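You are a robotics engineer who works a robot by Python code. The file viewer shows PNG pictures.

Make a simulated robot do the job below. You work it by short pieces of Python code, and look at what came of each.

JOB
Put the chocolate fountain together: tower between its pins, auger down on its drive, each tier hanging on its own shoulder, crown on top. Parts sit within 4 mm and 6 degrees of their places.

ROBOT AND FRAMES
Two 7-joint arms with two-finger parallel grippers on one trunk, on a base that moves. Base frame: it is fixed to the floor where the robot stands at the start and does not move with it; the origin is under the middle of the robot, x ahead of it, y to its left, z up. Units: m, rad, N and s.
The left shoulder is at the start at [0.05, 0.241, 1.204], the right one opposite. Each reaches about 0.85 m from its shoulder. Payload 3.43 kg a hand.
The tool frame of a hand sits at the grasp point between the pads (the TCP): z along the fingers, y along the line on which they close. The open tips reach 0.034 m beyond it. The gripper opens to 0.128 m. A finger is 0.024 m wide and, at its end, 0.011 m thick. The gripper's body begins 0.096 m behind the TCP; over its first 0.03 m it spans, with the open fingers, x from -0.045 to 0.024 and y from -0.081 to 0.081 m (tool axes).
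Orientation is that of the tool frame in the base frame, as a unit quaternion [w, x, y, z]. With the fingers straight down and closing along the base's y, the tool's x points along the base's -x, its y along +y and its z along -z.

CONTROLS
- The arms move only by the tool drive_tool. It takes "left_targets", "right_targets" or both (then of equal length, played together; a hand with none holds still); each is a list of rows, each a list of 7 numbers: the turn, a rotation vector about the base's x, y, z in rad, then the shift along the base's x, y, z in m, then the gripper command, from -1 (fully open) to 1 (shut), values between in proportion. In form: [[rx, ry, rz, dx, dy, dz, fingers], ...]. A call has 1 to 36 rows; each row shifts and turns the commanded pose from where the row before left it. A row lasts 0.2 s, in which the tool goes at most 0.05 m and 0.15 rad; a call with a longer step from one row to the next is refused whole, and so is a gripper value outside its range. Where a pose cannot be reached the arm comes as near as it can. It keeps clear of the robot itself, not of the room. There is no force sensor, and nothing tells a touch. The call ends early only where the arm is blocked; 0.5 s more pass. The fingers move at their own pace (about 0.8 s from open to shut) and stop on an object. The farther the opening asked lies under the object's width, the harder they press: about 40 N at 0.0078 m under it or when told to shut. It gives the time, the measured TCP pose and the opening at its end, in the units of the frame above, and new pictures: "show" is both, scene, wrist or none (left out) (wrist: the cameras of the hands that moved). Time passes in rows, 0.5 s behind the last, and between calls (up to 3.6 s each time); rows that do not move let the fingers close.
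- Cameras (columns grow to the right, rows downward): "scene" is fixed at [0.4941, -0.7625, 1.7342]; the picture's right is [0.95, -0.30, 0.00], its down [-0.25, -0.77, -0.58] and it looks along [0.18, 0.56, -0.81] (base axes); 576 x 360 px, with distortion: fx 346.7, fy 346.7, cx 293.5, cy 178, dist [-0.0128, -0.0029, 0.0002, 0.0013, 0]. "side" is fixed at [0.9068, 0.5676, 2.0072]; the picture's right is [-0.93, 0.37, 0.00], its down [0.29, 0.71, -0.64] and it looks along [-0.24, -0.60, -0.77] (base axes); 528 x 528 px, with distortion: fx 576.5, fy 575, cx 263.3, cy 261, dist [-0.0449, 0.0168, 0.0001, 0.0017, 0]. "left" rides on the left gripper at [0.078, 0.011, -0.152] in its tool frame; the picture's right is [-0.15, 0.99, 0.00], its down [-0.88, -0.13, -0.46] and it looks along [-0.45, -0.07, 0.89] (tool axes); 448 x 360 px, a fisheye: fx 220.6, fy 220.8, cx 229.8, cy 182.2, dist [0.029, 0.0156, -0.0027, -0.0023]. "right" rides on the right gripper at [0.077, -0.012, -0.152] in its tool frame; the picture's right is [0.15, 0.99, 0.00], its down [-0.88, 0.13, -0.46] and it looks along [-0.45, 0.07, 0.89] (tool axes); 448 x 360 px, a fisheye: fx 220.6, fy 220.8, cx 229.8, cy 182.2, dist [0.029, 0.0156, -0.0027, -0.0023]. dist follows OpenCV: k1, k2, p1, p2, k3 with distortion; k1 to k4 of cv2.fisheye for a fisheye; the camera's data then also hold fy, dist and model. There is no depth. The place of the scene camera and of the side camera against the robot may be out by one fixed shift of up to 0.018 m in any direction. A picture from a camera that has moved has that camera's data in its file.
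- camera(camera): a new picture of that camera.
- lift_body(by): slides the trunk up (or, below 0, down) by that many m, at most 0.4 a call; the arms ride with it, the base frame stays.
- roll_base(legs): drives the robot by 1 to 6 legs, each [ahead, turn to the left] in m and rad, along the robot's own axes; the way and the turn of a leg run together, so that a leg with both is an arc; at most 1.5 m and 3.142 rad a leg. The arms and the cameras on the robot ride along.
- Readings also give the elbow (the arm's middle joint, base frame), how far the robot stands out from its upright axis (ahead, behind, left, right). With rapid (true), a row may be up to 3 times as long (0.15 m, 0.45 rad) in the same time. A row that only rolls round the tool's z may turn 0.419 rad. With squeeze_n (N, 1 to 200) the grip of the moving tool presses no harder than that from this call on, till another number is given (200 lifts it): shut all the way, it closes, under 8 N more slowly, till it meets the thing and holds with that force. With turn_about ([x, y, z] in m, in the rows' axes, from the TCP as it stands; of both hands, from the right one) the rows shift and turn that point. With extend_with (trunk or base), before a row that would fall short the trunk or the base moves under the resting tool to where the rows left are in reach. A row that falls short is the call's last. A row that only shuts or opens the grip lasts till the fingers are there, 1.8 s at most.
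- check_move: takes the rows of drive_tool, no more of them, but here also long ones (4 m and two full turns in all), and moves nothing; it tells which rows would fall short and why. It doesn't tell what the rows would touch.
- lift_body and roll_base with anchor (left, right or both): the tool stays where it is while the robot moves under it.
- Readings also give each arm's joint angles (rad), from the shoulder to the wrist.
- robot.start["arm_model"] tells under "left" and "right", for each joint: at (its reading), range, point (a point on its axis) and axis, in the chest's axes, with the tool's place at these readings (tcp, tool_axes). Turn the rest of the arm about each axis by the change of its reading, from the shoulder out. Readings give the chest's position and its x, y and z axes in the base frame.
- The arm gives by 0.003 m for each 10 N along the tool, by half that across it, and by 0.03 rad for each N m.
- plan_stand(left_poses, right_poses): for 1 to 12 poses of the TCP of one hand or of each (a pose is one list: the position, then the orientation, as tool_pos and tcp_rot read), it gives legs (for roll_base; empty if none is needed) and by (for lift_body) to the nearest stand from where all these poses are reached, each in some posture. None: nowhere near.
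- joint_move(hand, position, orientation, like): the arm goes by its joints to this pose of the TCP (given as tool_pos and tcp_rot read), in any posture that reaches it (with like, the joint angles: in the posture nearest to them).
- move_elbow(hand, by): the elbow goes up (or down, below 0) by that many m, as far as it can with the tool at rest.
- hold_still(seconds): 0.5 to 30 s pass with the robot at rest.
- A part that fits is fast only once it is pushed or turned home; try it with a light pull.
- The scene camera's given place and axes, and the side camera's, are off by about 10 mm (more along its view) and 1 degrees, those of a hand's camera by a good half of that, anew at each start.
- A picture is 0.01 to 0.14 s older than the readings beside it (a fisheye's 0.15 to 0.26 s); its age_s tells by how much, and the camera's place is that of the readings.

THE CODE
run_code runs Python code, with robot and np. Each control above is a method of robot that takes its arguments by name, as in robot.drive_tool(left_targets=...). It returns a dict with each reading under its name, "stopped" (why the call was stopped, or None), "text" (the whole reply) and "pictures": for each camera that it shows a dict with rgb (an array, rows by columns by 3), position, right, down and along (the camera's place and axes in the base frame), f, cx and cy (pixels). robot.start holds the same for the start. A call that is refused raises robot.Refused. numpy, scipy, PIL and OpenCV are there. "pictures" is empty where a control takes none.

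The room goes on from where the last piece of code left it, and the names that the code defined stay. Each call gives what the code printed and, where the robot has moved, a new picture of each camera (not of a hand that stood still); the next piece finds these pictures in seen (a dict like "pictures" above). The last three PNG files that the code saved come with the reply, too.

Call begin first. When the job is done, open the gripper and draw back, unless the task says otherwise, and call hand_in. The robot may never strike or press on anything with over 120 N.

Request:
begin()

```text
The code runs in /workdir/runs/start0.
time_s: 0.0
left_tool_pos: [0.3054, 0.0164, 1.1829]
left_tcp_rot: [0.001, -0.001, 1.0, -0.002]
left_opening: 0.1283
left_joint angles: [2.093, 0.291, -1.381, 1.838, -0.991, 1.737, -1.492]
left_elbow: [0.3111, 0.312, 1.3571]
right_tool_pos: [0.3429, -0.3746, 1.1688]
right_tcp_rot: [0.0, 0.0, 1.0, 0.0]
right_opening: 0.1283
right_joint angles: [-0.143, 2.011, 0.553, 1.93, -1.016, 1.751, -2.576]
right_elbow: [0.0856, -0.5183, 1.3415]
trunk travel left (down, up): [-0.375, 0.026]
robot x, y, heading: [-0.0002, 0.0022, 0.001]
stands out: [0.391, 0.28, 0.367, 0.589]
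chest position: [0.0005, 0.0002, 1.2041]
chest axes: [[1.0, 0.0, 0.0], [0.0, 1.0, 0.0], [0.0, 0.0, 1.0]]
at 0 s; pictures: scene, right, left, side
```

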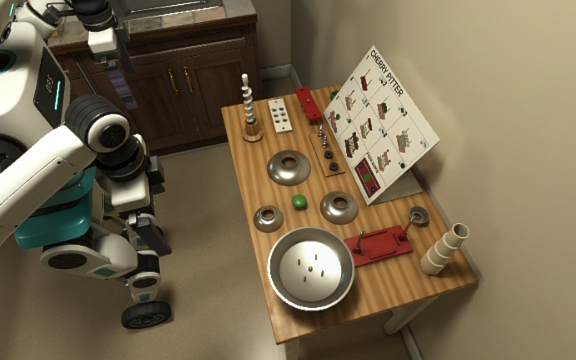

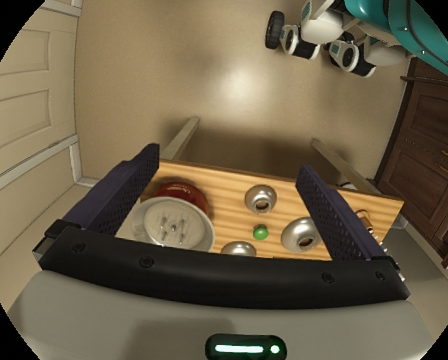

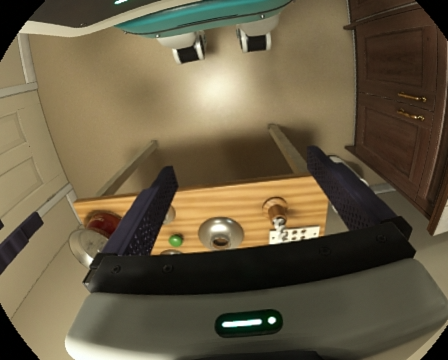

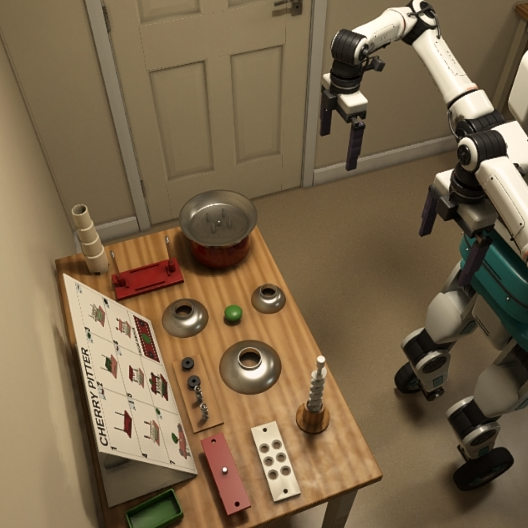

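```python
import cv2, json
from PIL import Image
print(robot.start.keys())
P=robot.start['pictures']
for k,v in P.items():
    print(k,{a:(b if a!='rgb' else b.shape) for a,b in v.items()})
print(robot.start['arm_model'])
def up(im,box=None,s=3,name='a.png'):
    if box: im=im[box[1]:box[3],box[0]:box[2]]
    Image.fromarray(cv2.resize(im,None,fx=s,fy=s,interpolation=cv2.INTER_CUBIC)).save(name)
up(P['scene']['rgb'],(210,40,490,350),4,'a.png')
up(P['side']['rgb'],(50,170,390,528),3,'b.png')
```

```text
dict_keys(['stopped', 'text', 'time_s', 'left_tool_pos', 'left_tcp_rot', 'left_opening', 'left_joint angles', 'left_elbow', 'right_tool_pos', 'right_tcp_rot', 'right_opening', 'right_joint angles', 'right_elbow', 'trunk travel left (down, up)', 'robot x, y, heading', 'stands out', 'chest position', 'chest axes', 'pictures', 'arm_model'])
scene {'position': array([ 0.4941, -0.7625,  1.7342]), 'right': array([ 0.953 , -0.3029,  0.    ]), 'down': array([-0.2457, -0.7731, -0.5847]), 'along': array([ 0.1771,  0.5573, -0.8112]), 'f': 346.7, 'cx': 293.5, 'cy': 178.0, 'fy': 346.7, 'dist': array([-0.0128, -0.0029,  0.0002,  0.0013,  0.    ]), 'model': 'radial', 'age_s': 0.044, 'rgb': (360, 576, 3)}
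right {'position': array([ 0.2648, -0.3864,  1.3215]), 'right': array([-0.1468,  0.9891,  0.0011]), 'down': array([0.8808, 0.1303, 0.4551]), 'along': array([ 0.4501,  0.0677, -0.8904]), 'f': 220.6, 'cx': 229.8, 'cy': 182.2, 'fy': 220.8, 'dist': array([ 0.029 ,  0.0156, -0.0027, -0.0023]), 'model': 'fisheye', 'age_s': 0.224, 'rgb': (360, 448, 3)}
left {'position': array([0.2269, 0.0285, 1.334 ]), 'right': array([ 0.143 ,  0.9898, -0.0021]), 'down': array([ 0.881 , -0.1263,  0.456 ]), 'along': array([ 0.4511, -0.0671, -0.89  ]), 'f': 220.6, 'cx': 229.8, 'cy': 182.2, 'fy': 220.8, 'dist': array([ 0.029 ,  0.0156, -0.0027, -0.0023]), 'model': 'fisheye', 'age_s': 0.21, 'rgb': (360, 448, 3)}
side {'position': array([0.9068, 0.5676, 2.0072]), 'right': array([-0.9283,  0.3719,  0.    ]), 'down': array([ 0.2851,  0.7116, -0.6421]), 'along': array([-0.2388, -0.5961, -0.7666]), 'f': 576.5, 'cx': 263.3, 'cy': 261.0, 'fy': 575.0, 'dist': array([-0.0449,  0.0168,  0.0001,  0.0017,  0.    ]), 'model': 'radial', 'age_s': 0.034, 'rgb': (528, 528, 3)}
{'left': {'at': [2.09248, 0.29112, -1.38021, 1.8387, -0.99047, 1.73748, -1.49295], 'range': [[-1.15192, 2.96706], [-0.40143, 2.56563], [-2.56563, 2.56563], [0.03491, 2.51327], [-2.86234, 2.86234], [-2.00713, 2.00713], [-3.00197, 3.00197]], 'point': [[0.05, 0.1767, 0.0], [0.05, 0.2411, 0.0], [0.1272, 0.2678, 0.0444], [0.3105, 0.3113, 0.1541], [0.3201, 0.2175, 0.181], [0.3047, 0.017, 0.2151], [0.3047, 0.0169, 0.1601]], 'axis': [[0.0, -1.0, 0.0], [-0.4983, 0.0, 0.867], [-0.8305, -0.287, -0.4773], [0.5364, -0.1814, -0.8242], [0.0752, 0.983, -0.1674], [0.9971, -0.0762, 0.0005], [-0.0004, 0.0016, 1.0]], 'slides': [False, False, False, False, False, False, False], 'tcp': [0.3048, 0.0166, -0.0209], 'tool_axes': [[-1.0, -0.0016, -0.0004], [-0.0016, 1.0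, -0.0016], [0.0004, -0.0016, -1.0]]}, 'right': {'at': [-0.14382, 2.01114, 0.55327, 1.93033, -1.01648, 1.75004, -2.57593], 'range': [[-1.15192, 2.96706], [-0.40143, 2.56563], [-2.56563, 2.56563], [0.03491, 2.51327], [-2.86234, 2.86234], [-2.00713, 2.00713], [-3.00197, 3.00197]], 'point': [[0.05, -0.1768, 0.0], [0.05, -0.2412, 0.0], [0.0557, -0.3253, 0.0392], [0.0871, -0.5171, 0.1377], [0.1744, -0.4818, 0.1652], [0.3438, -0.3741, 0.2015], [0.3438, -0.3741, 0.1465]], 'axis': [[0.0, -1.0, 0.0], [-0.9897, 0.0, 0.1433], [0.0611, -0.9046, 0.4218], [-0.4098, 0.3626, 0.837], [0.8305, 0.5279, 0.1779], [-0.5366, 0.8439, 0.0006], [-0.0007, 0.0003, -1.0]], 'slides': [False, False, False, False, False, False, False], 'tcp': [0.3437, -0.374, -0.0345], 'tool_axes': [[-1.0, -0.0007, 0.0007], [-0.0007, 1.0, 0.0003], [-0.0007, 0.0003, -1.0]]}}
at 0 s; pictures: a.png, b.png
```

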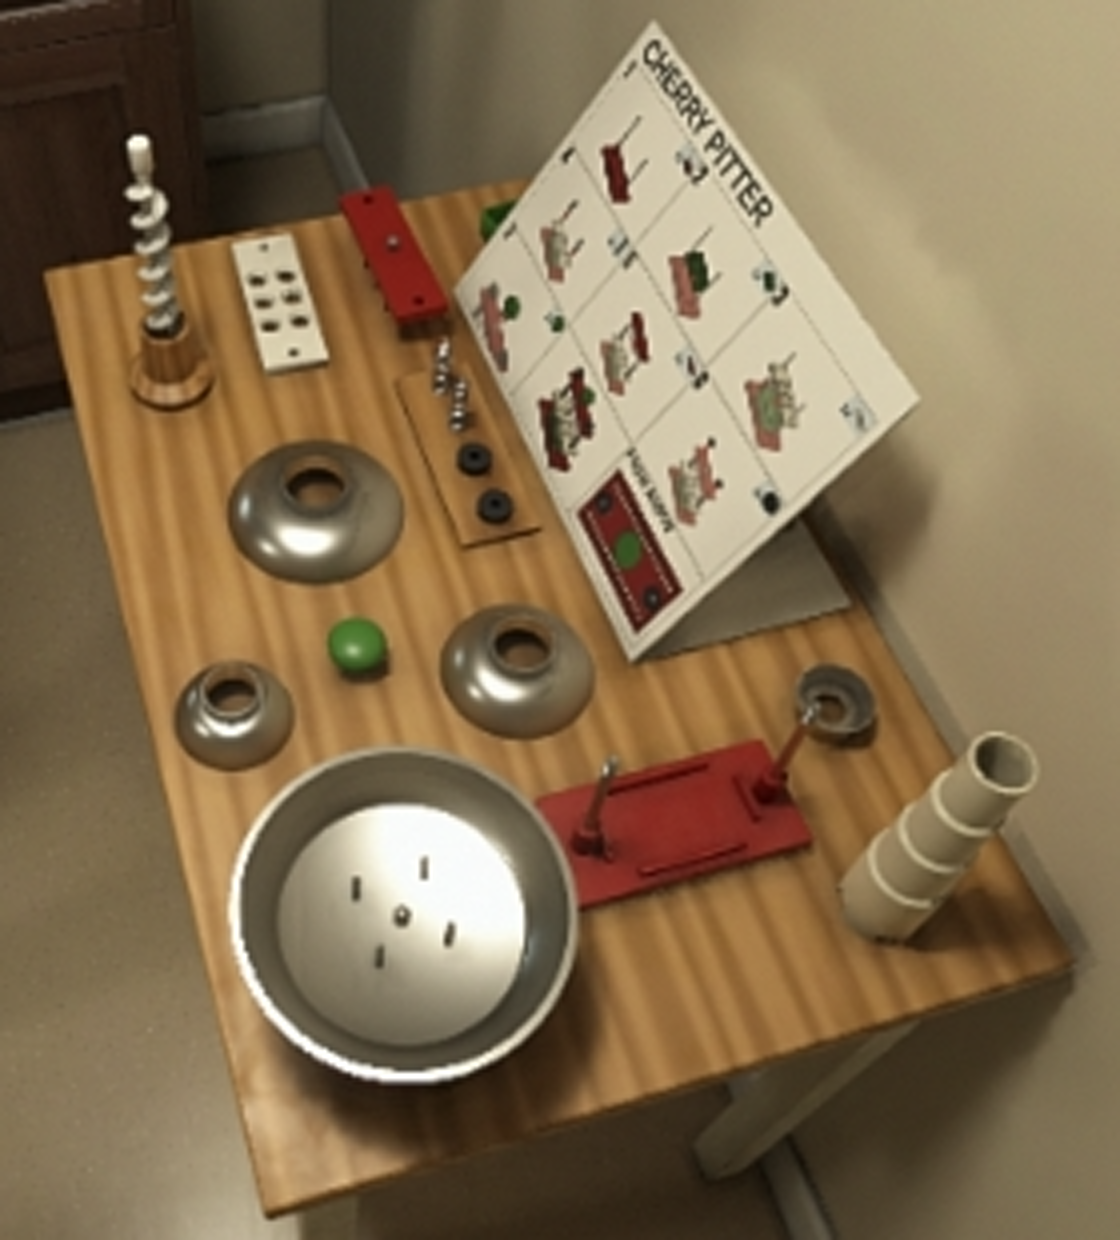

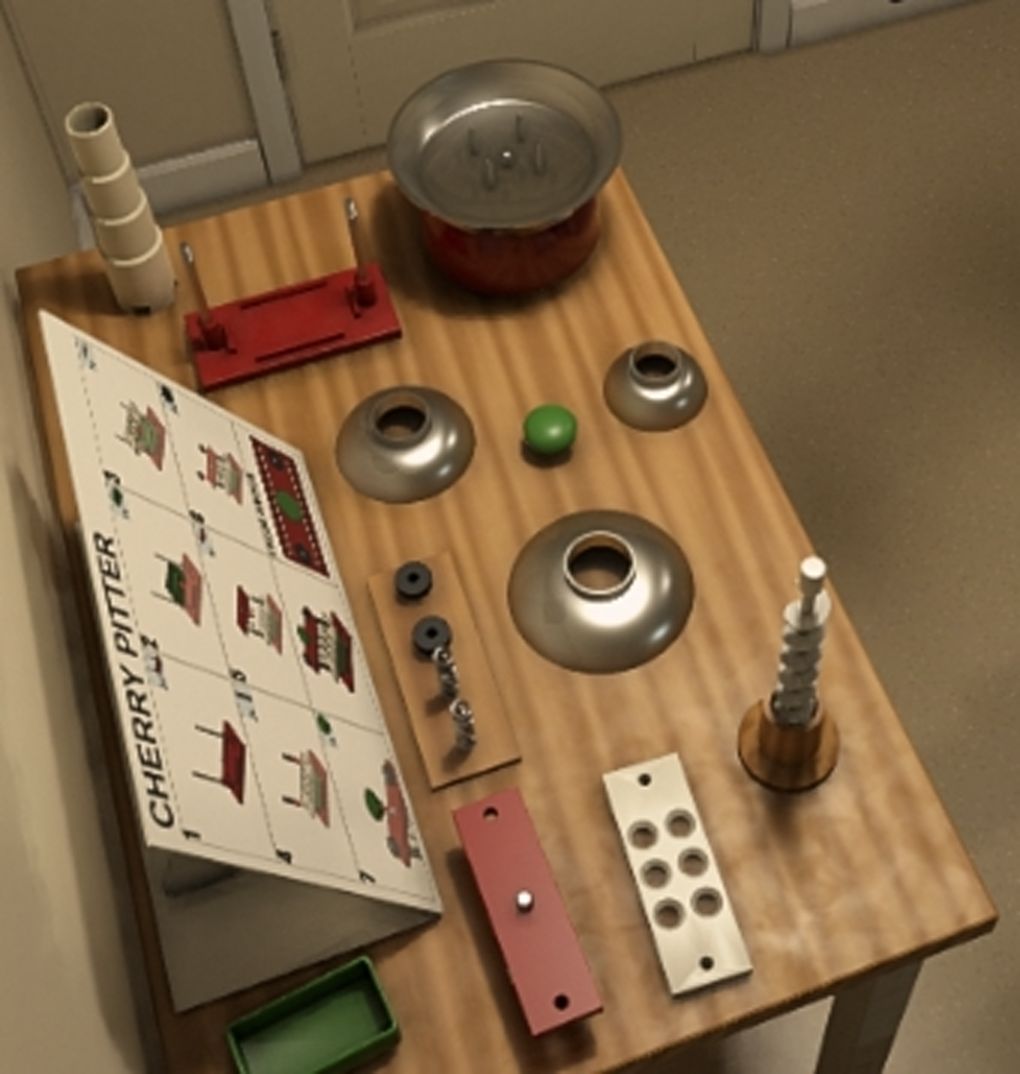

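```python
def KD(c):
    return np.array([[c['f'],0,c['cx']],[0,c['fy'],c['cy']],[0,0,1.]]), np.array(c['dist'],float)
def Rc(c): return np.array([c['right'],c['down'],c['along']],float)
def ray(c,uv):
    K,D=KD(c); p=np.array(uv,float).reshape(-1,1,2)
    if c['model']=='fisheye': n=cv2.fisheye.undistortPoints(p,K,D)
    else: n=cv2.undistortPoints(p,K,D)
    n=n.reshape(-1,2); d=np.c_[n,np.ones(len(n))]@Rc(c)
    d/=np.linalg.norm(d,axis=1,keepdims=True)
    return d[0] if np.ndim(uv)==1 else d
def proj(c,X):
    K,D=KD(c); X2=np.array(X,float).reshape(-1,3)
    Y=(X2-np.array(c['position']))@Rc(c).T
    if c['model']=='fisheye':
        r=np.hypot(Y[:,0],Y[:,1])+1e-12; th=np.arctan2(r,Y[:,2])
        td=th*(1+D[0]*th**2+D[1]*th**4+D[2]*th**6+D[3]*th**8)
        uv=np.c_[K[0,0]*td*Y[:,0]/r+K[0,2],K[1,1]*td*Y[:,1]/r+K[1,2]]
    else:
        uv=cv2.projectPoints(Y.reshape(-1,1,3),np.zeros(3),np.zeros(3),K,D)[0].reshape(-1,2)
    return uv[0] if np.ndim(X)==1 else uv
def tri(obs):
    A=np.zeros((3,3));b=np.zeros(3)
    for c,uv in obs:
        d=ray(c,uv);M=np.eye(3)-np.outer(d,d);A+=M;b+=M@np.array(c['position'])
    X=np.linalg.solve(A,b)
    return X,[np.round(proj(c,X)-uv,1) for c,uv in obs]
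def onz(c,uv,z):
    d=ray(c,uv);p=np.array(c['position']);return p+d*(z-p[2])/d[2]
np.set_printoptions(precision=4,suppress=True)
S=P['scene'];Sd=P['side']
a=lambda x,y:(210+(x+.5)/4-.5,40+(y+.5)/4-.5)
b=lambda x,y:(50+(x+.5)/3-.5,170+(y+.5)/3-.5)
pairs={'drive':((402,914),(507,156)),'towertop':((1002,762),(90,119)),'augertop':((138,143),(813,568)),'ball':((357,645),(549,429)),
'T_big':((316,478),(599,562)),'T_mid':((522,640),(400,415)),'T_small':((232,687),(654,361)),
'c_nearleft':((47,272),(996,917)),'c_nearright':((270,1214),(620,167)),'c_farright':((1072,960),(17,270)),
'hole1':((264,247),(706,962)),'hole2':((293,352),(644,779))}
for k,(p,q) in pairs.items():
    print(k,*tri([(S,a(*p)),(Sd,b(*q))]))
```

```text
drive [ 0.6264 -0.4654  0.901 ] [array([-2.1, -0. ]), array([-2.,  0.])]
towertop [ 0.9602 -0.5262  1.0197] [array([-4.1,  0.4]), array([-3.5, -1.2])]
augertop [0.6089 0.1001 1.0726] [array([-1.2, -0.2]), array([-1.9,  0.3])]
ball [ 0.677  -0.2249  0.826 ] [array([-1.7, -0. ]), array([-2.1,  0.1])]
T_big [ 0.6893 -0.077   0.8515] [array([-1.7, -0. ]), array([-2.5,  0.2])]
T_mid [ 0.7911 -0.2706  0.8469] [array([-2.2,  0.1]), array([-2.7, -0.1])]
T_small [ 0.5744 -0.2435  0.8459] [array([-1.4, -0.1]), array([-1.6,  0.2])]
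c_nearleft [0.5284 0.2691 0.8174] [array([-0.9, -0.1]), array([-1.7,  0.3])]
c_nearright [ 0.4915 -0.5706  0.7292] [array([-6.2, -0.1]), array([-5.4,  0.4])]
c_farright [ 1.0692 -0.5992  0.7961] [array([-3.4,  0.2]), array([-3., -1.])]
hole1 [0.7298 0.2255 0.8307] [array([-1.6, -0.1]), array([-3. ,  0.3])]
hole2 [0.7185 0.0883 0.8261] [array([-1.5, -0. ]), array([-2.5,  0.2])]
at 0 s; pictures: none, as the robot has not moved
```

```python
from scipy.spatial.transform import Rotation as Rot, Slerp
from scipy.optimize import least_squares
ST={'r':robot.start}
def q2R(q): return Rot.from_quat([q[1],q[2],q[3],q[0]]).as_matrix()
def R2q(R):
    q=Rot.from_matrix(R).as_quat(); return [q[3],q[0],q[1],q[2]]
def ori(yaw,pitch,roll=0):
    y=np.radians(yaw);p=np.radians(pitch)
    z=np.array([np.cos(p)*np.cos(y),np.cos(p)*np.sin(y),-np.sin(p)])
    x=np.array([np.sin(p)*np.cos(y),np.sin(p)*np.sin(y),np.cos(p)])
    return np.c_[x,np.cross(z,x),z]@Rot.from_euler('z',roll,degrees=True).as_matrix()
AM=robot.start['arm_model']
def fk(h,q,chest=None,axes=None):
    m=AM[h];R=np.eye(3);t=np.zeros(3);pts=[]
    for i in range(7):
        p=np.array(m['point'][i]);ax=np.array(m['axis'][i]);ax=ax/np.linalg.norm(ax)
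        pts.append(R@p+t)
        Ri=Rot.from_rotvec(ax*(q[i]-m['at'][i])).as_matrix()
        t=t+R@(p-Ri@p);R=R@Ri
    pts.append(R@np.array(m['tcp'])+t)
    Rt=R@np.array(m['tool_axes']).T
    c=np.array(ST['r']['chest position'] if chest is None else chest);A=np.array(ST['r']['chest axes'] if axes is None else axes).T
    return np.array(pts)@A.T+c,A@Rt
def iks(h,p,R,n=30,chest=None,axes=None,seed=0):
    rg=np.array(AM[h]['range']);rs=np.random.RandomState(seed);out=[]
    mid=rg.mean(1);hw=(rg[:,1]-rg[:,0])/2
    def f(q):
        pts,Rt=fk(h,q,chest,axes)
        return np.r_[(pts[-1]-p)*5,Rot.from_matrix(Rt@R.T).as_rotvec(),0.01*((q-mid)/hw)**3]
    for i in range(n):
        s=least_squares(f,mid+hw*rs.uniform(-.8,.8,7),bounds=(rg[:,0],rg[:,1]),max_nfev=60)
        if np.linalg.norm(s.fun[:6])<3e-3 and not any(np.abs(s.x-o).max()<.3 for o in out): out.append(s.x)
    out.sort(key=lambda q:np.abs((q-mid)/hw).max())
    return out
print(fk('right',robot.start['right_joint angles']))
for h,p,R in [('right',[0.5,-0.42,1.13],ori(0,40)),('left',[0.5,0.0,1.13],ori(-20,40))]:
    for q in iks(h,np.array(p),R,10):
        print(h,np.round(q,2),fk(h,q)[0][3])
```

```text
(array([[ 0.0505, -0.1766,  1.2041],
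       [ 0.0505, -0.241 ,  1.2041],
       [ 0.0562, -0.3251,  1.2433],
       [ 0.0875, -0.5169,  1.3418],
       [ 0.1748, -0.4817,  1.3694],
       [ 0.3442, -0.374 ,  1.4058],
       [ 0.3442, -0.374 ,  1.3508],
       [ 0.344 , -0.3739,  1.1698]]), array([[-1.    , -0.0004, -0.0011],
       [-0.0004,  1.    ,  0.0004],
       [ 0.0011,  0.0004, -1.    ]]))
right [-0.07  1.48  0.4   2.12 -1.93  1.15  0.57] [ 0.0675 -0.5503  1.1815]
right [ 0.36  1.8  -0.22  2.12 -1.82  0.84  0.68] [ 0.0455 -0.544   1.2721]
right [ 0.27  1.91 -0.21  2.12  1.36 -0.72 -2.42] [ 0.0422 -0.5343  1.3059]
right [-0.13  1.49  0.46  2.12  1.22 -1.14 -2.57] [ 0.0662 -0.5506  1.1854]
right [ 1.47 -0.4   1.2   2.12 -0.75 -1.89  1.74] [ 0.3424 -0.137   1.1828]
left [ 1.9   0.46 -1.63  2.09  1.01 -1.29 -1.73] [0.322 0.362 1.295]
left [ 1.94  0.46 -1.67  2.09 -2.12  1.26  1.44] [0.3186 0.3613 1.3055]
at 0 s; pictures: none, as the robot has not moved
```

```python
import time
G={'left':-1.0,'right':-1.0}
LOG=[]
def upd(r):
    ST['r']=r
    if r.get('stopped'): print('STOPPED',r['stopped'])
    return r
def pose(h):
    r=ST['r'];return np.array(r[h+'_tool_pos'],float),q2R(r[h+'_tcp_rot'])
def ypr(R):
    z=R[:,2];x=R[:,0];y=R[:,1]
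    yaw=np.degrees(np.arctan2(y[0],-y[1]));roll=np.degrees(np.arcsin(y[2]));pitch=np.degrees(np.arctan2(-z[2],x[2]))
    return np.round([yaw,pitch,roll],2)
def stat(h=None):
    r=ST['r']
    for k in ([h] if h else ['left','right']):
        p,R=pose(k);print(k,p,'ypr',ypr(R),'open',r[k+'_opening'],'q',np.round(r[k+'_joint angles'],2),'elb',r[k+'_elbow'])
    print('base',r['robot x, y, heading'],'chest',r['chest position'],'t',r['time_s'])
def mkrows(p0,R0,wps,g,step=0.04,rstep=0.12):
    rows=[]
    for p,R in wps:
        p=p0 if p is None else np.array(p,float);R=R0 if R is None else R
        rv=Rot.from_matrix(R@R0.T).as_rotvec();d=p-p0
        n=max(1,int(np.ceil(max(np.linalg.norm(d)/step,np.linalg.norm(rv)/rstep))))
        rows+=[list(map(float,np.r_[rv/n,d/n,g]))]*n
        p0,R0=p,R
    return rows
def play(h,rows,**kw):
    for i in range(0,len(rows),36):
        r=upd(robot.drive_tool(**{h+'_targets':rows[i:i+36]},**kw))
        if r.get('stopped'): break
    return r
def go(h,p=None,R=None,step=0.04,rstep=0.12,via=[],**kw):
    p0,R0=pose(h)
    return play(h,mkrows(p0,R0,via+[(p,R)],G[h],step,rstep),**kw)
def chk(h,wps):
    p0,R0=pose(h)
    return robot.check_move(**{h+'_targets':mkrows(p0,R0,wps,G[h],0.3,0.5)})['text']
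def jm(h,p,R,like=None):
    kw={} if like is None else {'like':list(map(float,like))}
    return upd(robot.joint_move(hand=h,position=list(map(float,p)),orientation=list(map(float,R2q(R))),**kw))
V={}
def snap(cam,name=None):
    r=robot.camera(camera=cam);c=r['pictures'][cam]
    if cam in('left','right'): c['tp'],c['tR']=pose(cam)
    c['cam']=cam
    if name: V[name]=c
    return c
r=jm('right',[0.5,-0.42,1.13],ori(0,40),[0.1,1.6,0.2,2.12,-1.9,1.0,0.6]);print(r['text']);stat()
rr=robot.camera(camera='right');print(rr.keys(),rr['text'])
c=snap('right','r1');up(c['rgb'],None,2.5,'a.png')
```

```text
time_s: 4.1
left_tool_pos: [0.3054, 0.0164, 1.1829]
left_tcp_rot: [0.001, -0.001, 1.0, -0.002]
left_opening: 0.1283
left_joint angles: [2.089, 0.291, -1.382, 1.843, -0.993, 1.733, -1.492]
left_elbow: [0.3105, 0.3113, 1.3592]
right_tool_pos: [0.5005, -0.4196, 1.1296]
right_tcp_rot: [-0.001, 0.906, 0.0, 0.423]
right_opening: 0.1283
right_joint angles: [0.145, 1.377, 0.246, 2.126, -1.969, 1.243, 0.527]
right_elbow: [0.0761, -0.5456, 1.1547]
trunk travel left (down, up): [-0.375, 0.026]
robot x, y, heading: [-0.0002, 0.0022, 0.001]
stands out: [0.534, 0.28, 0.367, 0.613]
chest position: [0.0005, -0.0005, 1.2059]
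chest axes: [[1.0, 0.0, 0.0], [0.0, 1.0, -0.0001], [0.0, 0.0001, 1.0]]
left [0.3054 0.0164 1.1829] ypr [-179.89   90.11   -0.23] open 0.1283 q [ 2.09  0.29 -1.38  1.84 -0.99  1.73 -1.49] elb [0.3105, 0.3113, 1.3592]
right [ 0.5005 -0.4196  1.1296] ypr [ 0.05 39.95 -0.1 ] open 0.1283 q [ 0.14  1.38  0.25  2.13 -1.97  1.24  0.53] elb [0.0761, -0.5456, 1.1547]
base [-0.0002, 0.0022, 0.001] chest [0.0005, -0.0005, 1.2059] t 4.1
dict_keys(['stopped', 'text', 'taken', 'pictures']) taken
at 4 s; pictures: scene, right, side, a.png
```

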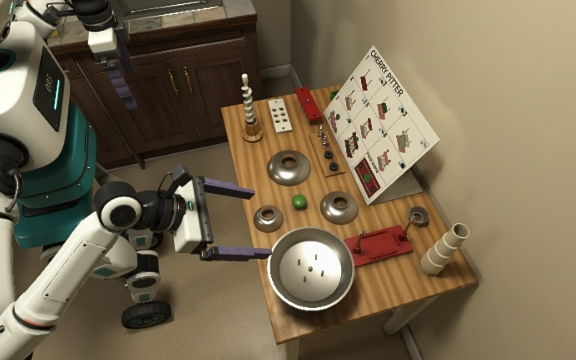

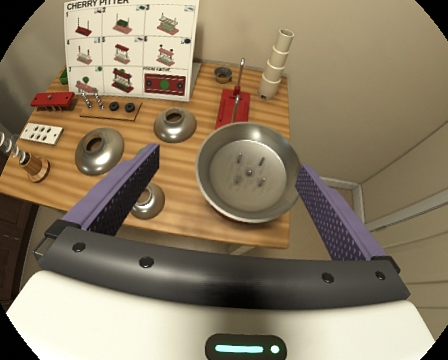

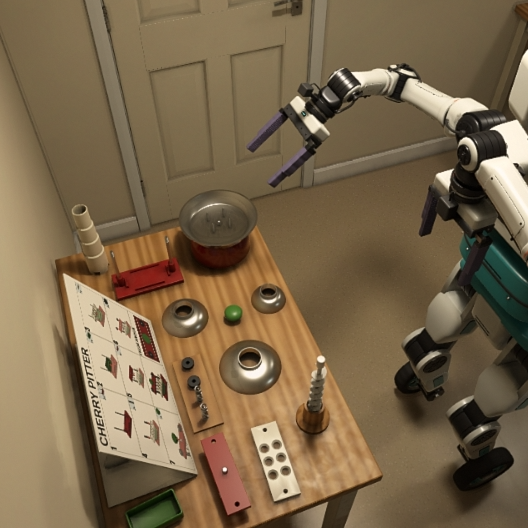

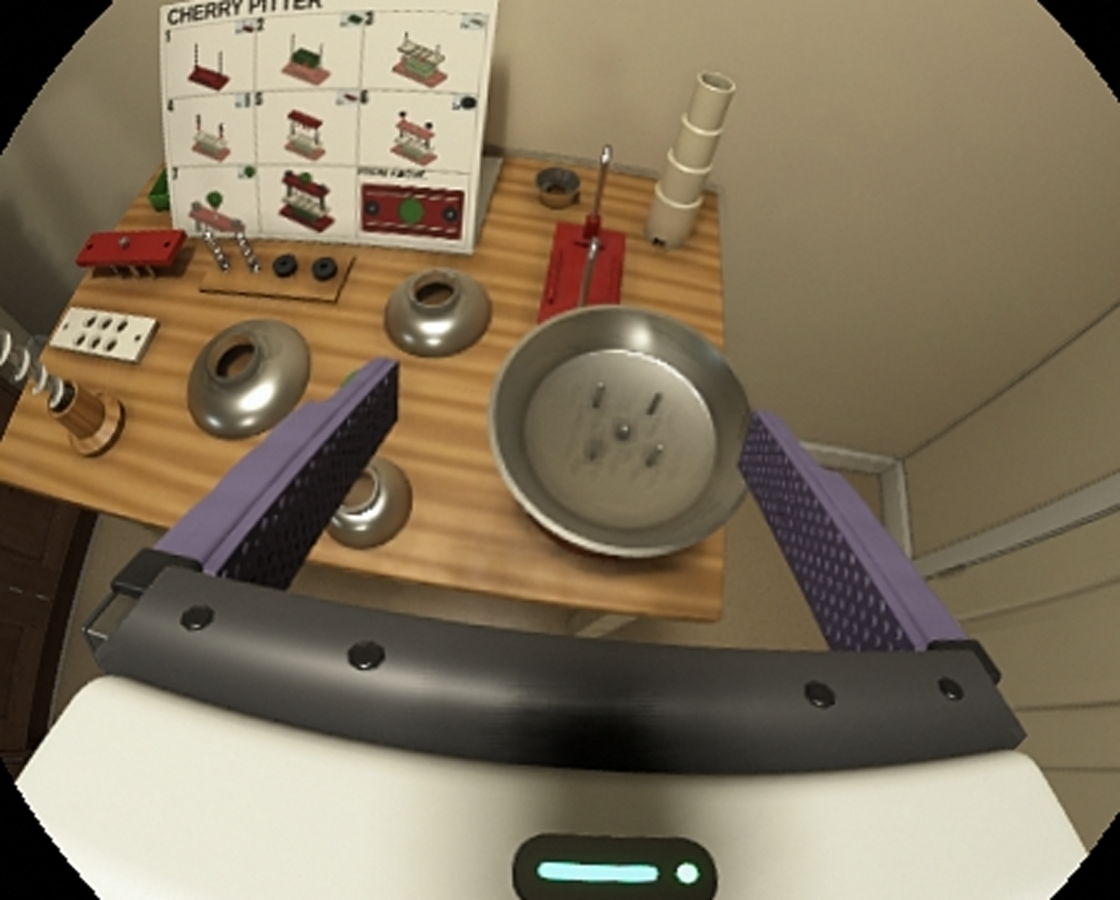

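```python
r=jm('left',[0.42,0.10,1.22],ori(-25,40),[1.9,0.46,-1.63,2.09,-2.0,1.25,1.44]) if False else None
for p,R in [([0.44,0.10,1.20],ori(-25,40)),([0.44,0.10,1.20],ori(-10,40))]:
  for q in iks('left',np.array(p),R,14):
    print(np.round(q,2),fk('left',q)[0][3])
print(onz(S,(147,328),0.0),onz(S,(168,312),0.1),onz(Sd,(484,489),0),onz(Sd,(408,393),0))
print(robot.plan_stand(right_poses=[[0.96,-0.526,0.98]+list(R2q(ori(-10,30))),[0.626,-0.465,1.08]+list(R2q(ori(-10,30)))]))
```

```text
[ 2.01  0.89 -1.42  2.33 -1.8   1.3   1.12] [0.2396 0.4697 1.297 ]
[-0.54  2.32  1.07  2.34 -1.68  0.9   1.2 ] [0.1733 0.4558 1.3934]
[ 2.    0.89 -1.42  2.34  1.34 -1.3  -2.02] [0.2401 0.4696 1.2961]
[-0.54  2.32  1.08  2.34  1.46 -0.9  -1.95] [0.174  0.4562 1.3925]
[ 2.18  0.73 -1.58  2.32 -1.83  1.44  1.48] [0.2513 0.4318 1.3461]
[ 2.17  0.73 -1.56  2.32  1.3  -1.45 -1.66] [0.2533 0.4317 1.3433]
[-0.61  2.47  1.21  2.33  1.4  -1.17 -1.59] [0.2014 0.4201 1.4097]
[-0.6   2.47  1.2   2.32 -1.74  1.16  1.55] [0.2004 0.4197 1.4108]
[-0.0518 -0.1933  0.    ] [ 0.0766 -0.1842  0.1   ] [-0.0406  0.2401  0.    ] [ 0.0139 -0.1751  0.    ]
{'stopped': None, 'text': 'legs: [[0.3, 0.0]]\nby: -0.2', 'legs': [[0.3, 0.0]], 'by': -0.2, 'pictures': {}}
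at 4 s; pictures: scene, side
```

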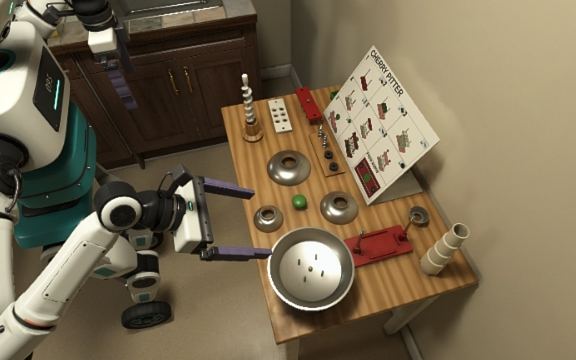

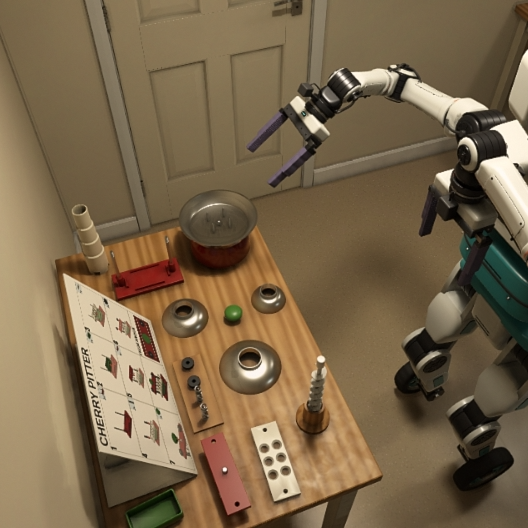

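```python
jm('left',[0.44,0.14,1.25],ori(-25,40),[2.01,0.89,-1.42,2.33,-1.8,1.3,1.12]);stat('left')
snap('left','l1')
W=[([0.60,-0.46,1.04],ori(0,45)),([0.60,-0.45,1.04],ori(30,45)),([0.61,-0.44,1.05],ori(-30,45)),([0.64,-0.30,1.05],ori(10,45)),([0.62,-0.15,1.06],ori(20,50))]
print(chk('right',W))
```

```text
left [0.4398 0.1402 1.25  ] ypr [-24.69  40.17   0.25] open 0.1283 q [ 2.05  0.99 -1.29  2.24 -1.61  1.37  0.92] elb [0.2146, 0.4887, 1.2915]
base [-0.0002, 0.0022, 0.001] chest [0.0002, -0.0002, 1.2019] t 7.4
every row is in reach
at 7 s; pictures: scene, left, side
```

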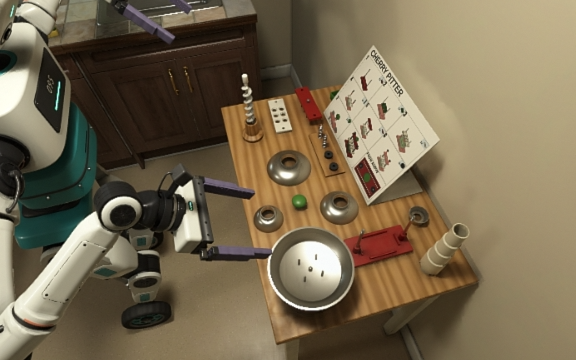

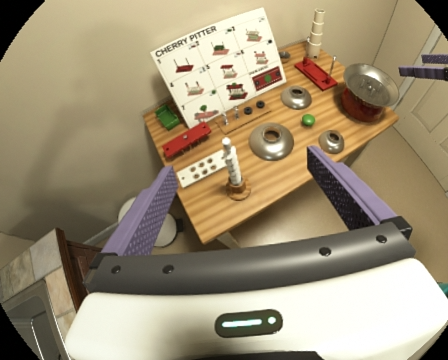

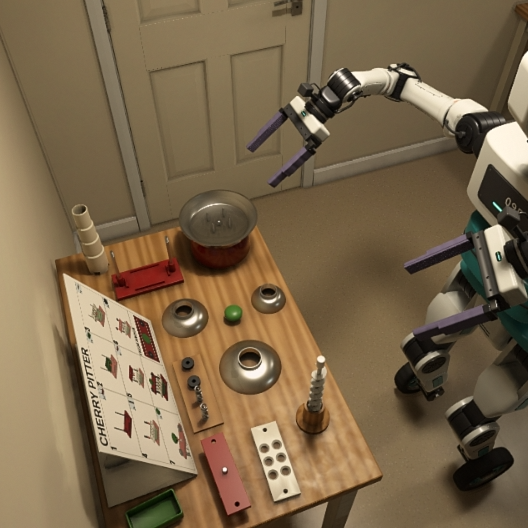

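```python
for i,(p,R) in enumerate(W):
    go('right',p,R); robot.hold_still(seconds=0.5); upd(robot.hold_still(seconds=0.5)); stat('right'); snap('right','r%d'%(i+2))
def mont(names,s=2,name='a.png',cols=2):
    ims=[cv2.resize(V[n]['rgb'],None,fx=s,fy=s,interpolation=cv2.INTER_CUBIC) for n in names]
    while len(ims)%cols: ims.append(np.zeros_like(ims[0]))
    Image.fromarray(np.vstack([np.hstack(ims[i:i+cols]) for i in range(0,len(ims),cols)])).save(name)
mont(['r2','r3'],2,'a.png');mont(['r4','r5'],2,'b.png')
```

```text
right [ 0.5988 -0.4599  1.041 ] ypr [-0.15 44.97  0.06] open 0.1283 q [ 0.67  1.1  -0.35  1.67 -2.13  1.2   0.26] elb [0.1577, -0.5133, 1.1022]
base [-0.0002, 0.0022, 0.001] chest [0.0002, -0.0002, 1.2023] t 9.8
right [ 0.5998 -0.4504  1.039 ] ypr [30.08 44.86  0.08] open 0.1283 q [ 0.77  1.05 -0.32  1.36 -1.67  1.27 -0.53] elb [0.1742, -0.5079, 1.1017]
base [-0.0002, 0.0022, 0.001] chest [0.0002, -0.0002, 1.2023] t 12.3
right [ 0.6104 -0.4392  1.0501] ypr [-30.01  45.26  -0.19] open 0.1283 q [ 0.89  0.88 -0.55  1.7  -2.62  1.58  0.87] elb [0.2188, -0.4739, 1.0856]
base [-0.0002, 0.0022, 0.001] chest [0.0002, -0.0002, 1.2023] t 15.4
right [ 0.6385 -0.2993  1.0504] ypr [ 9.84 44.82  0.24] open 0.1283 q [ 0.93  0.8  -0.59  1.7  -2.28  1.33  0.35] elb [0.238, -0.4551, 1.0798]
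base [-0.0002, 0.0022, 0.001] chest [0.0002, -0.0002, 1.2023] t 18.0
right [ 0.621  -0.1508  1.0579] ypr [19.9  49.84 -0.09] open 0.1283 q [ 1.07  0.52 -0.73  1.7  -2.32  1.52  0.42] elb [0.2952, -0.386, 1.0834]
base [-0.0002, 0.0022, 0.001] chest [-0.0009, 0.0011, 1.2031] t 20.2
at 20 s; pictures: scene, right, side, a.png, b.png
```

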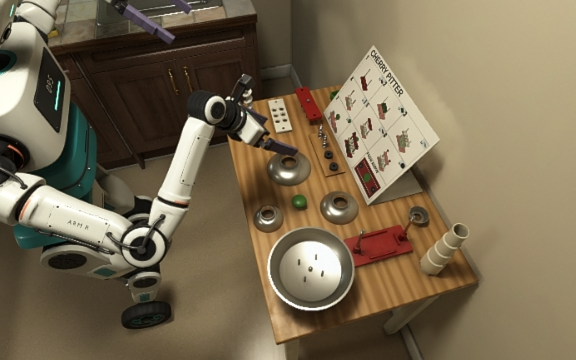

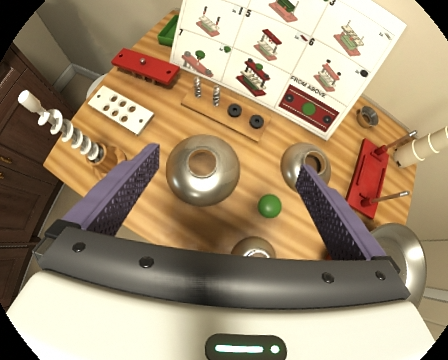

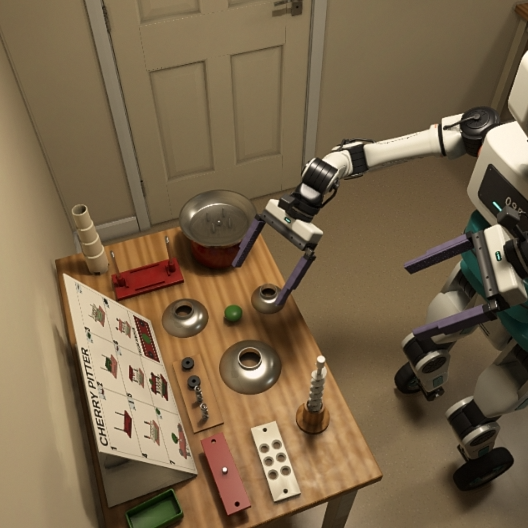

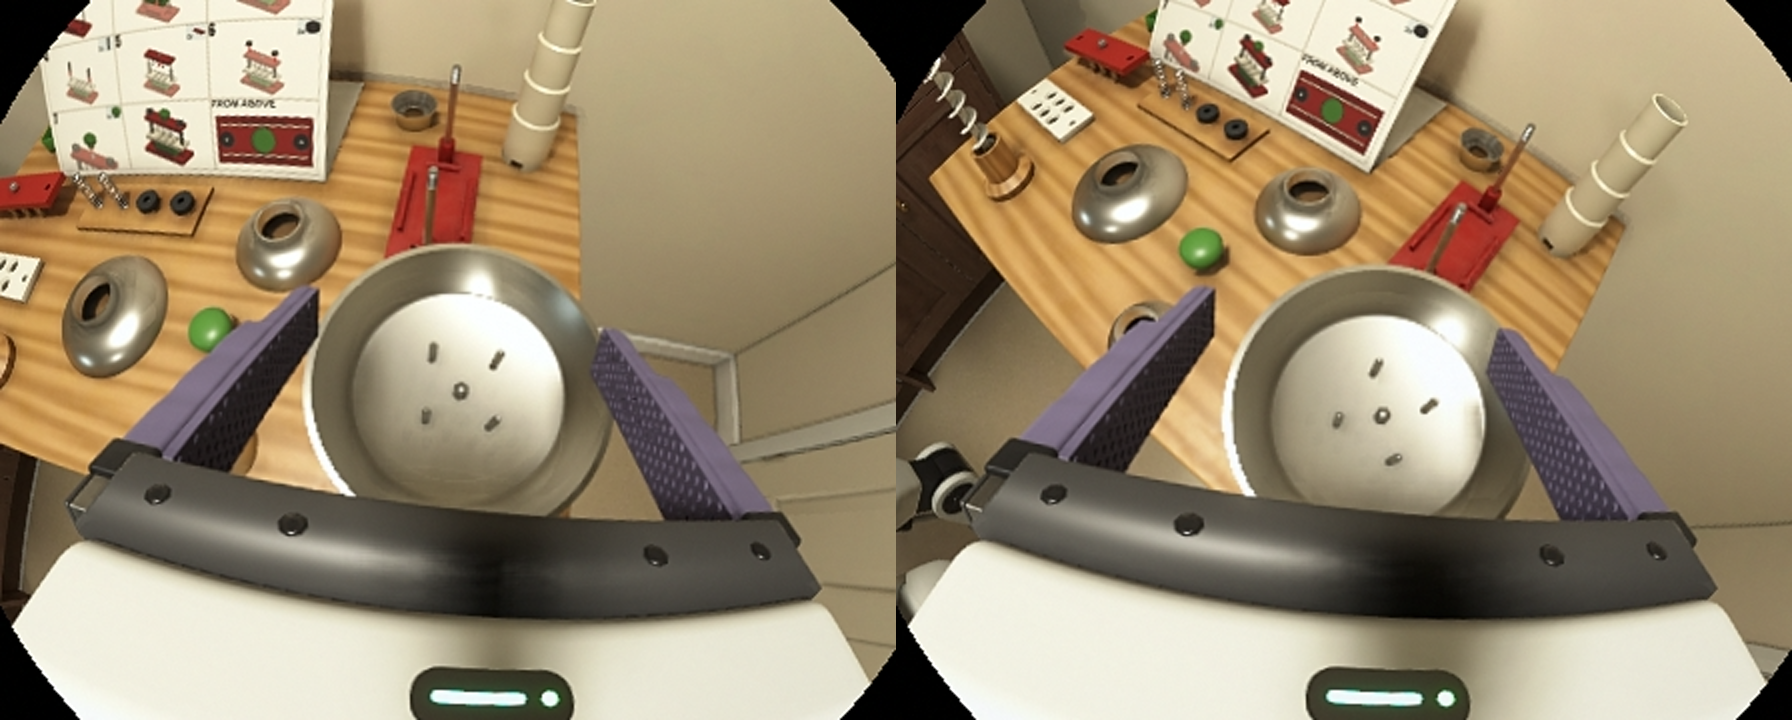

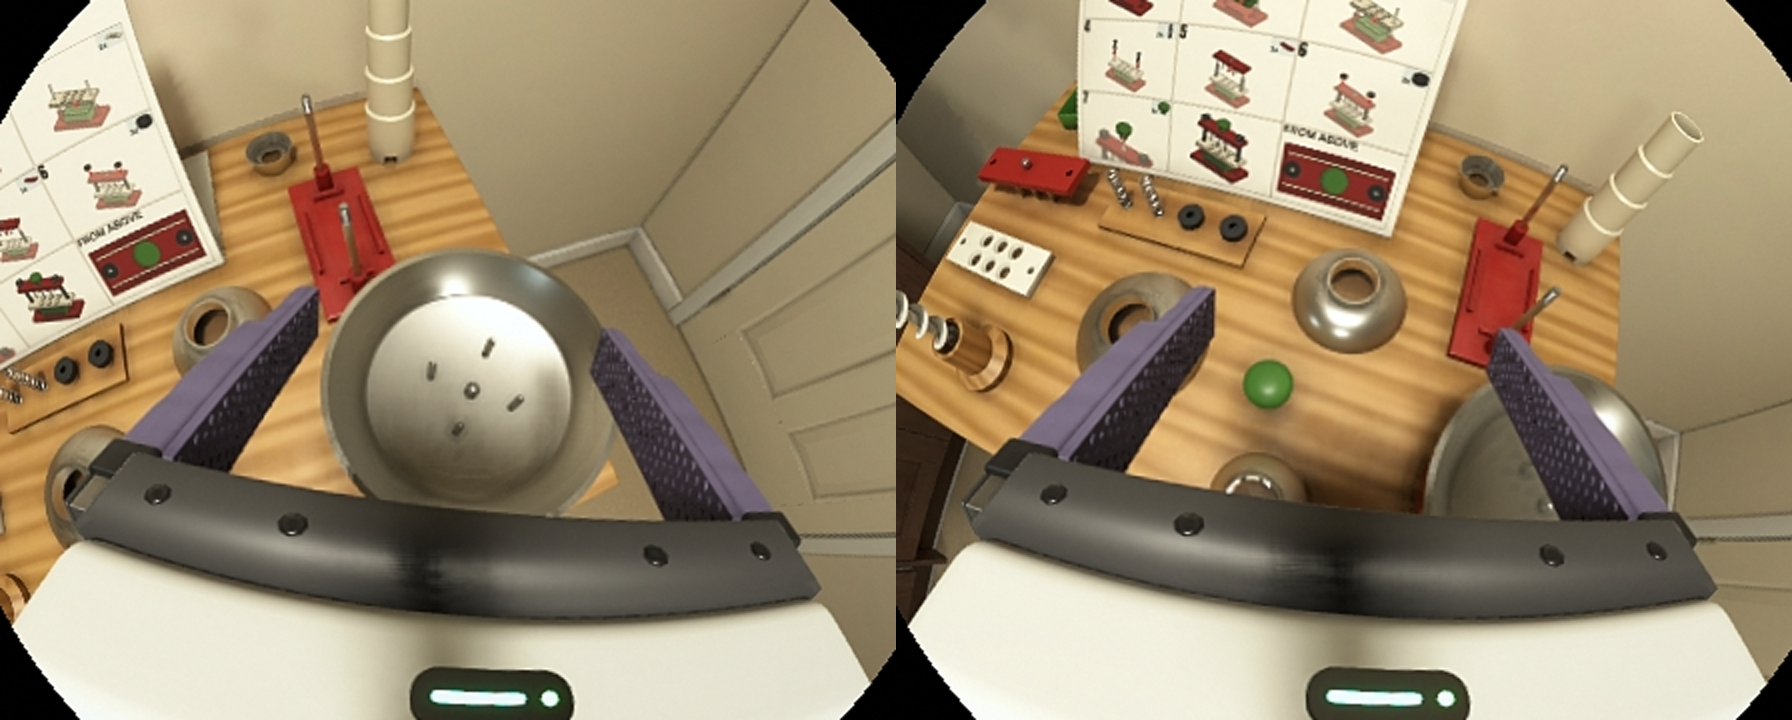

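```python
W=[([0.62,-0.12,1.04],ori(40,35)),([0.64,-0.22,1.02],ori(0,22)),([0.62,-0.24,1.06],ori(0,45,35)),([0.62,-0.24,1.06],ori(0,45,-35)),([0.60,-0.25,1.05],ori(0,70)),([0.68,-0.33,1.06],ori(-25,35))]
print(chk('right',W))
```

```text
right hand would fall short: row 3 (row 3: joint 5 at its end (1 is at the shoulder); short by 0.021 m and 0.14 rad; another posture of the arm reaches the last pose; with extend_with the robot looks for a place from which the rows are in reach)
at 20 s; pictures: scene, side
```

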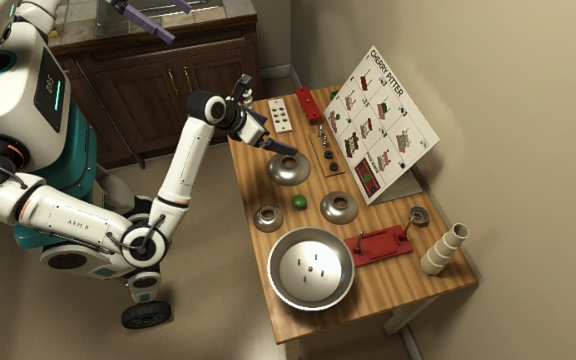

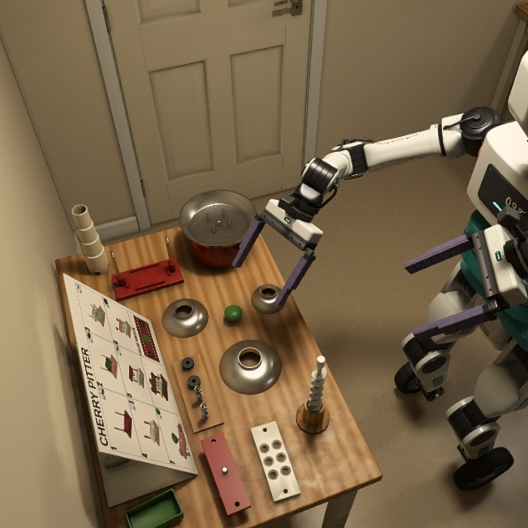

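```python
upd(robot.move_elbow(hand='right',by=0.15));stat('right')
t=chk('right',W);print(t)
if t.startswith('every'):
  for i,(p,R) in enumerate(W):
    go('right',p,R); upd(robot.hold_still(seconds=0.5)); stat('right'); snap('right','r%d'%(i+7))
  mont(['r7','r8'],2,'a.png');mont(['r9','r10'],2,'b.png');mont(['r11','r12'],2,'c.png')
```

```text
right [ 0.6211 -0.1507  1.0583] ypr [19.9  49.84 -0.09] open 0.1283 q [ 1.7   0.74 -1.63  1.7  -1.92  1.03  0.73] elb [0.2897, -0.4328, 1.2337]
base [-0.0002, 0.0022, 0.001] chest [-0.0009, 0.001, 1.203] t 22.0
right hand would fall short: row 3 (row 3: joint 5 at its end (1 is at the shoulder); short by 0.016 m and 0.122 rad; another posture of the arm reaches the last pose; with extend_with the robot looks for a place from which the rows are in reach)
at 22 s; pictures: scene, side
```

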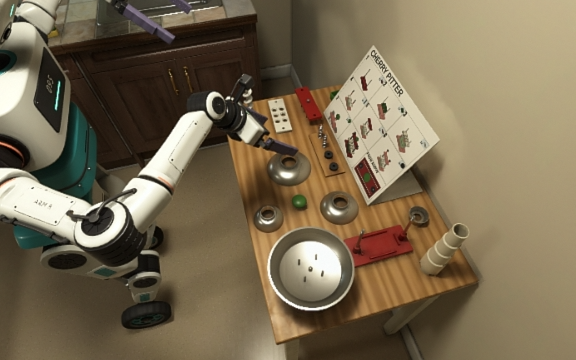

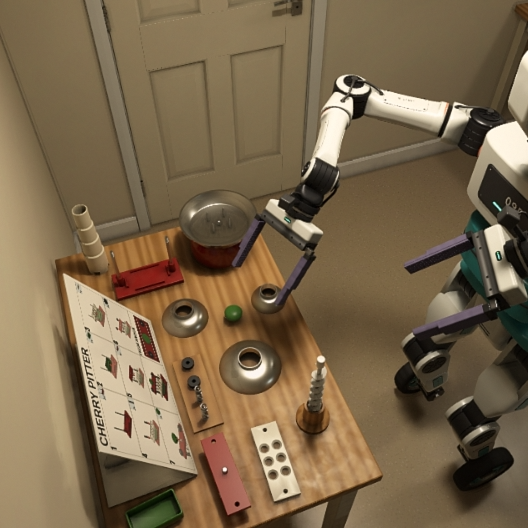

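```python
W=[([0.62,-0.14,1.04],ori(10,35)),([0.64,-0.22,1.02],ori(0,25)),([0.62,-0.24,1.06],ori(0,45,35)),([0.62,-0.24,1.06],ori(0,45,-35)),([0.60,-0.25,1.05],ori(0,70)),([0.68,-0.33,1.06],ori(-25,35))]
t=chk('right',W);print(t)
if t.startswith('every'):
  for i,(p,R) in enumerate(W):
    go('right',p,R); upd(robot.hold_still(seconds=0.5)); stat('right'); snap('right','r%d'%(i+7))
  mont(['r7','r8'],2,'a.png');mont(['r9','r10'],2,'b.png');mont(['r11','r12'],2,'c.png')
```

```text
every row is in reach
right [ 0.6202 -0.1393  1.04  ] ypr [10.36 35.39  0.19] open 0.1283 q [ 1.57  0.75 -1.66  1.9  -2.49  1.04  1.26] elb [0.2882, -0.4431, 1.2014]
base [-0.0002, 0.0022, 0.001] chest [-0.0009, 0.0011, 1.2031] t 23.5
right [ 0.6404 -0.2211  1.0213] ypr [-0.13 25.16 -0.22] open 0.1283 q [ 1.81  0.79 -2.14  1.91 -2.86  0.95  1.81] elb [0.2756, -0.4478, 1.2463]
base [-0.0002, 0.0022, 0.001] chest [-0.0009, 0.0011, 1.203] t 25.7
right [ 0.6193 -0.2393  1.06  ] ypr [-25.92  50.36 -23.97] open 0.1283 q [ 1.94  0.85 -1.98  1.83 -2.11  0.99  1.82] elb [0.2546, -0.4641, 1.2766]
base [-0.0002, 0.0022, 0.001] chest [-0.0009, 0.0011, 1.203] t 27.8
right [ 0.6208 -0.241   1.0589] ypr [25.94 50.51 23.92] open 0.1283 q [ 2.06  0.81 -2.14  1.83 -2.07  0.9   0.66] elb [0.2548, -0.4527, 1.3037]
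base [-0.0002, 0.0022, 0.001] chest [0.0004, -0.0001, 1.205] t 31.0
right [ 0.5996 -0.2502  1.0513] ypr [ 0.   69.72  0.  ] open 0.1283 q [ 2.    0.71 -2.01  1.51 -1.48  1.19  0.77] elb [0.2761, -0.4282, 1.3024]
base [-0.0002, 0.0022, 0.001] chest [0.0004, -0.0001, 1.2051] t 33.2
right [ 0.6801 -0.3302  1.059 ] ypr [-24.79  35.16  -0.11] open 0.1283 q [ 1.96  0.71 -2.17  1.6  -2.31  1.07  1.64] elb [0.2816, -0.432, 1.2882]
base [-0.0002, 0.0022, 0.001] chest [0.0004, -0.0001, 1.205] t 35.7
at 36 s; pictures: scene, right, side, a.png, b.png, c.png
```

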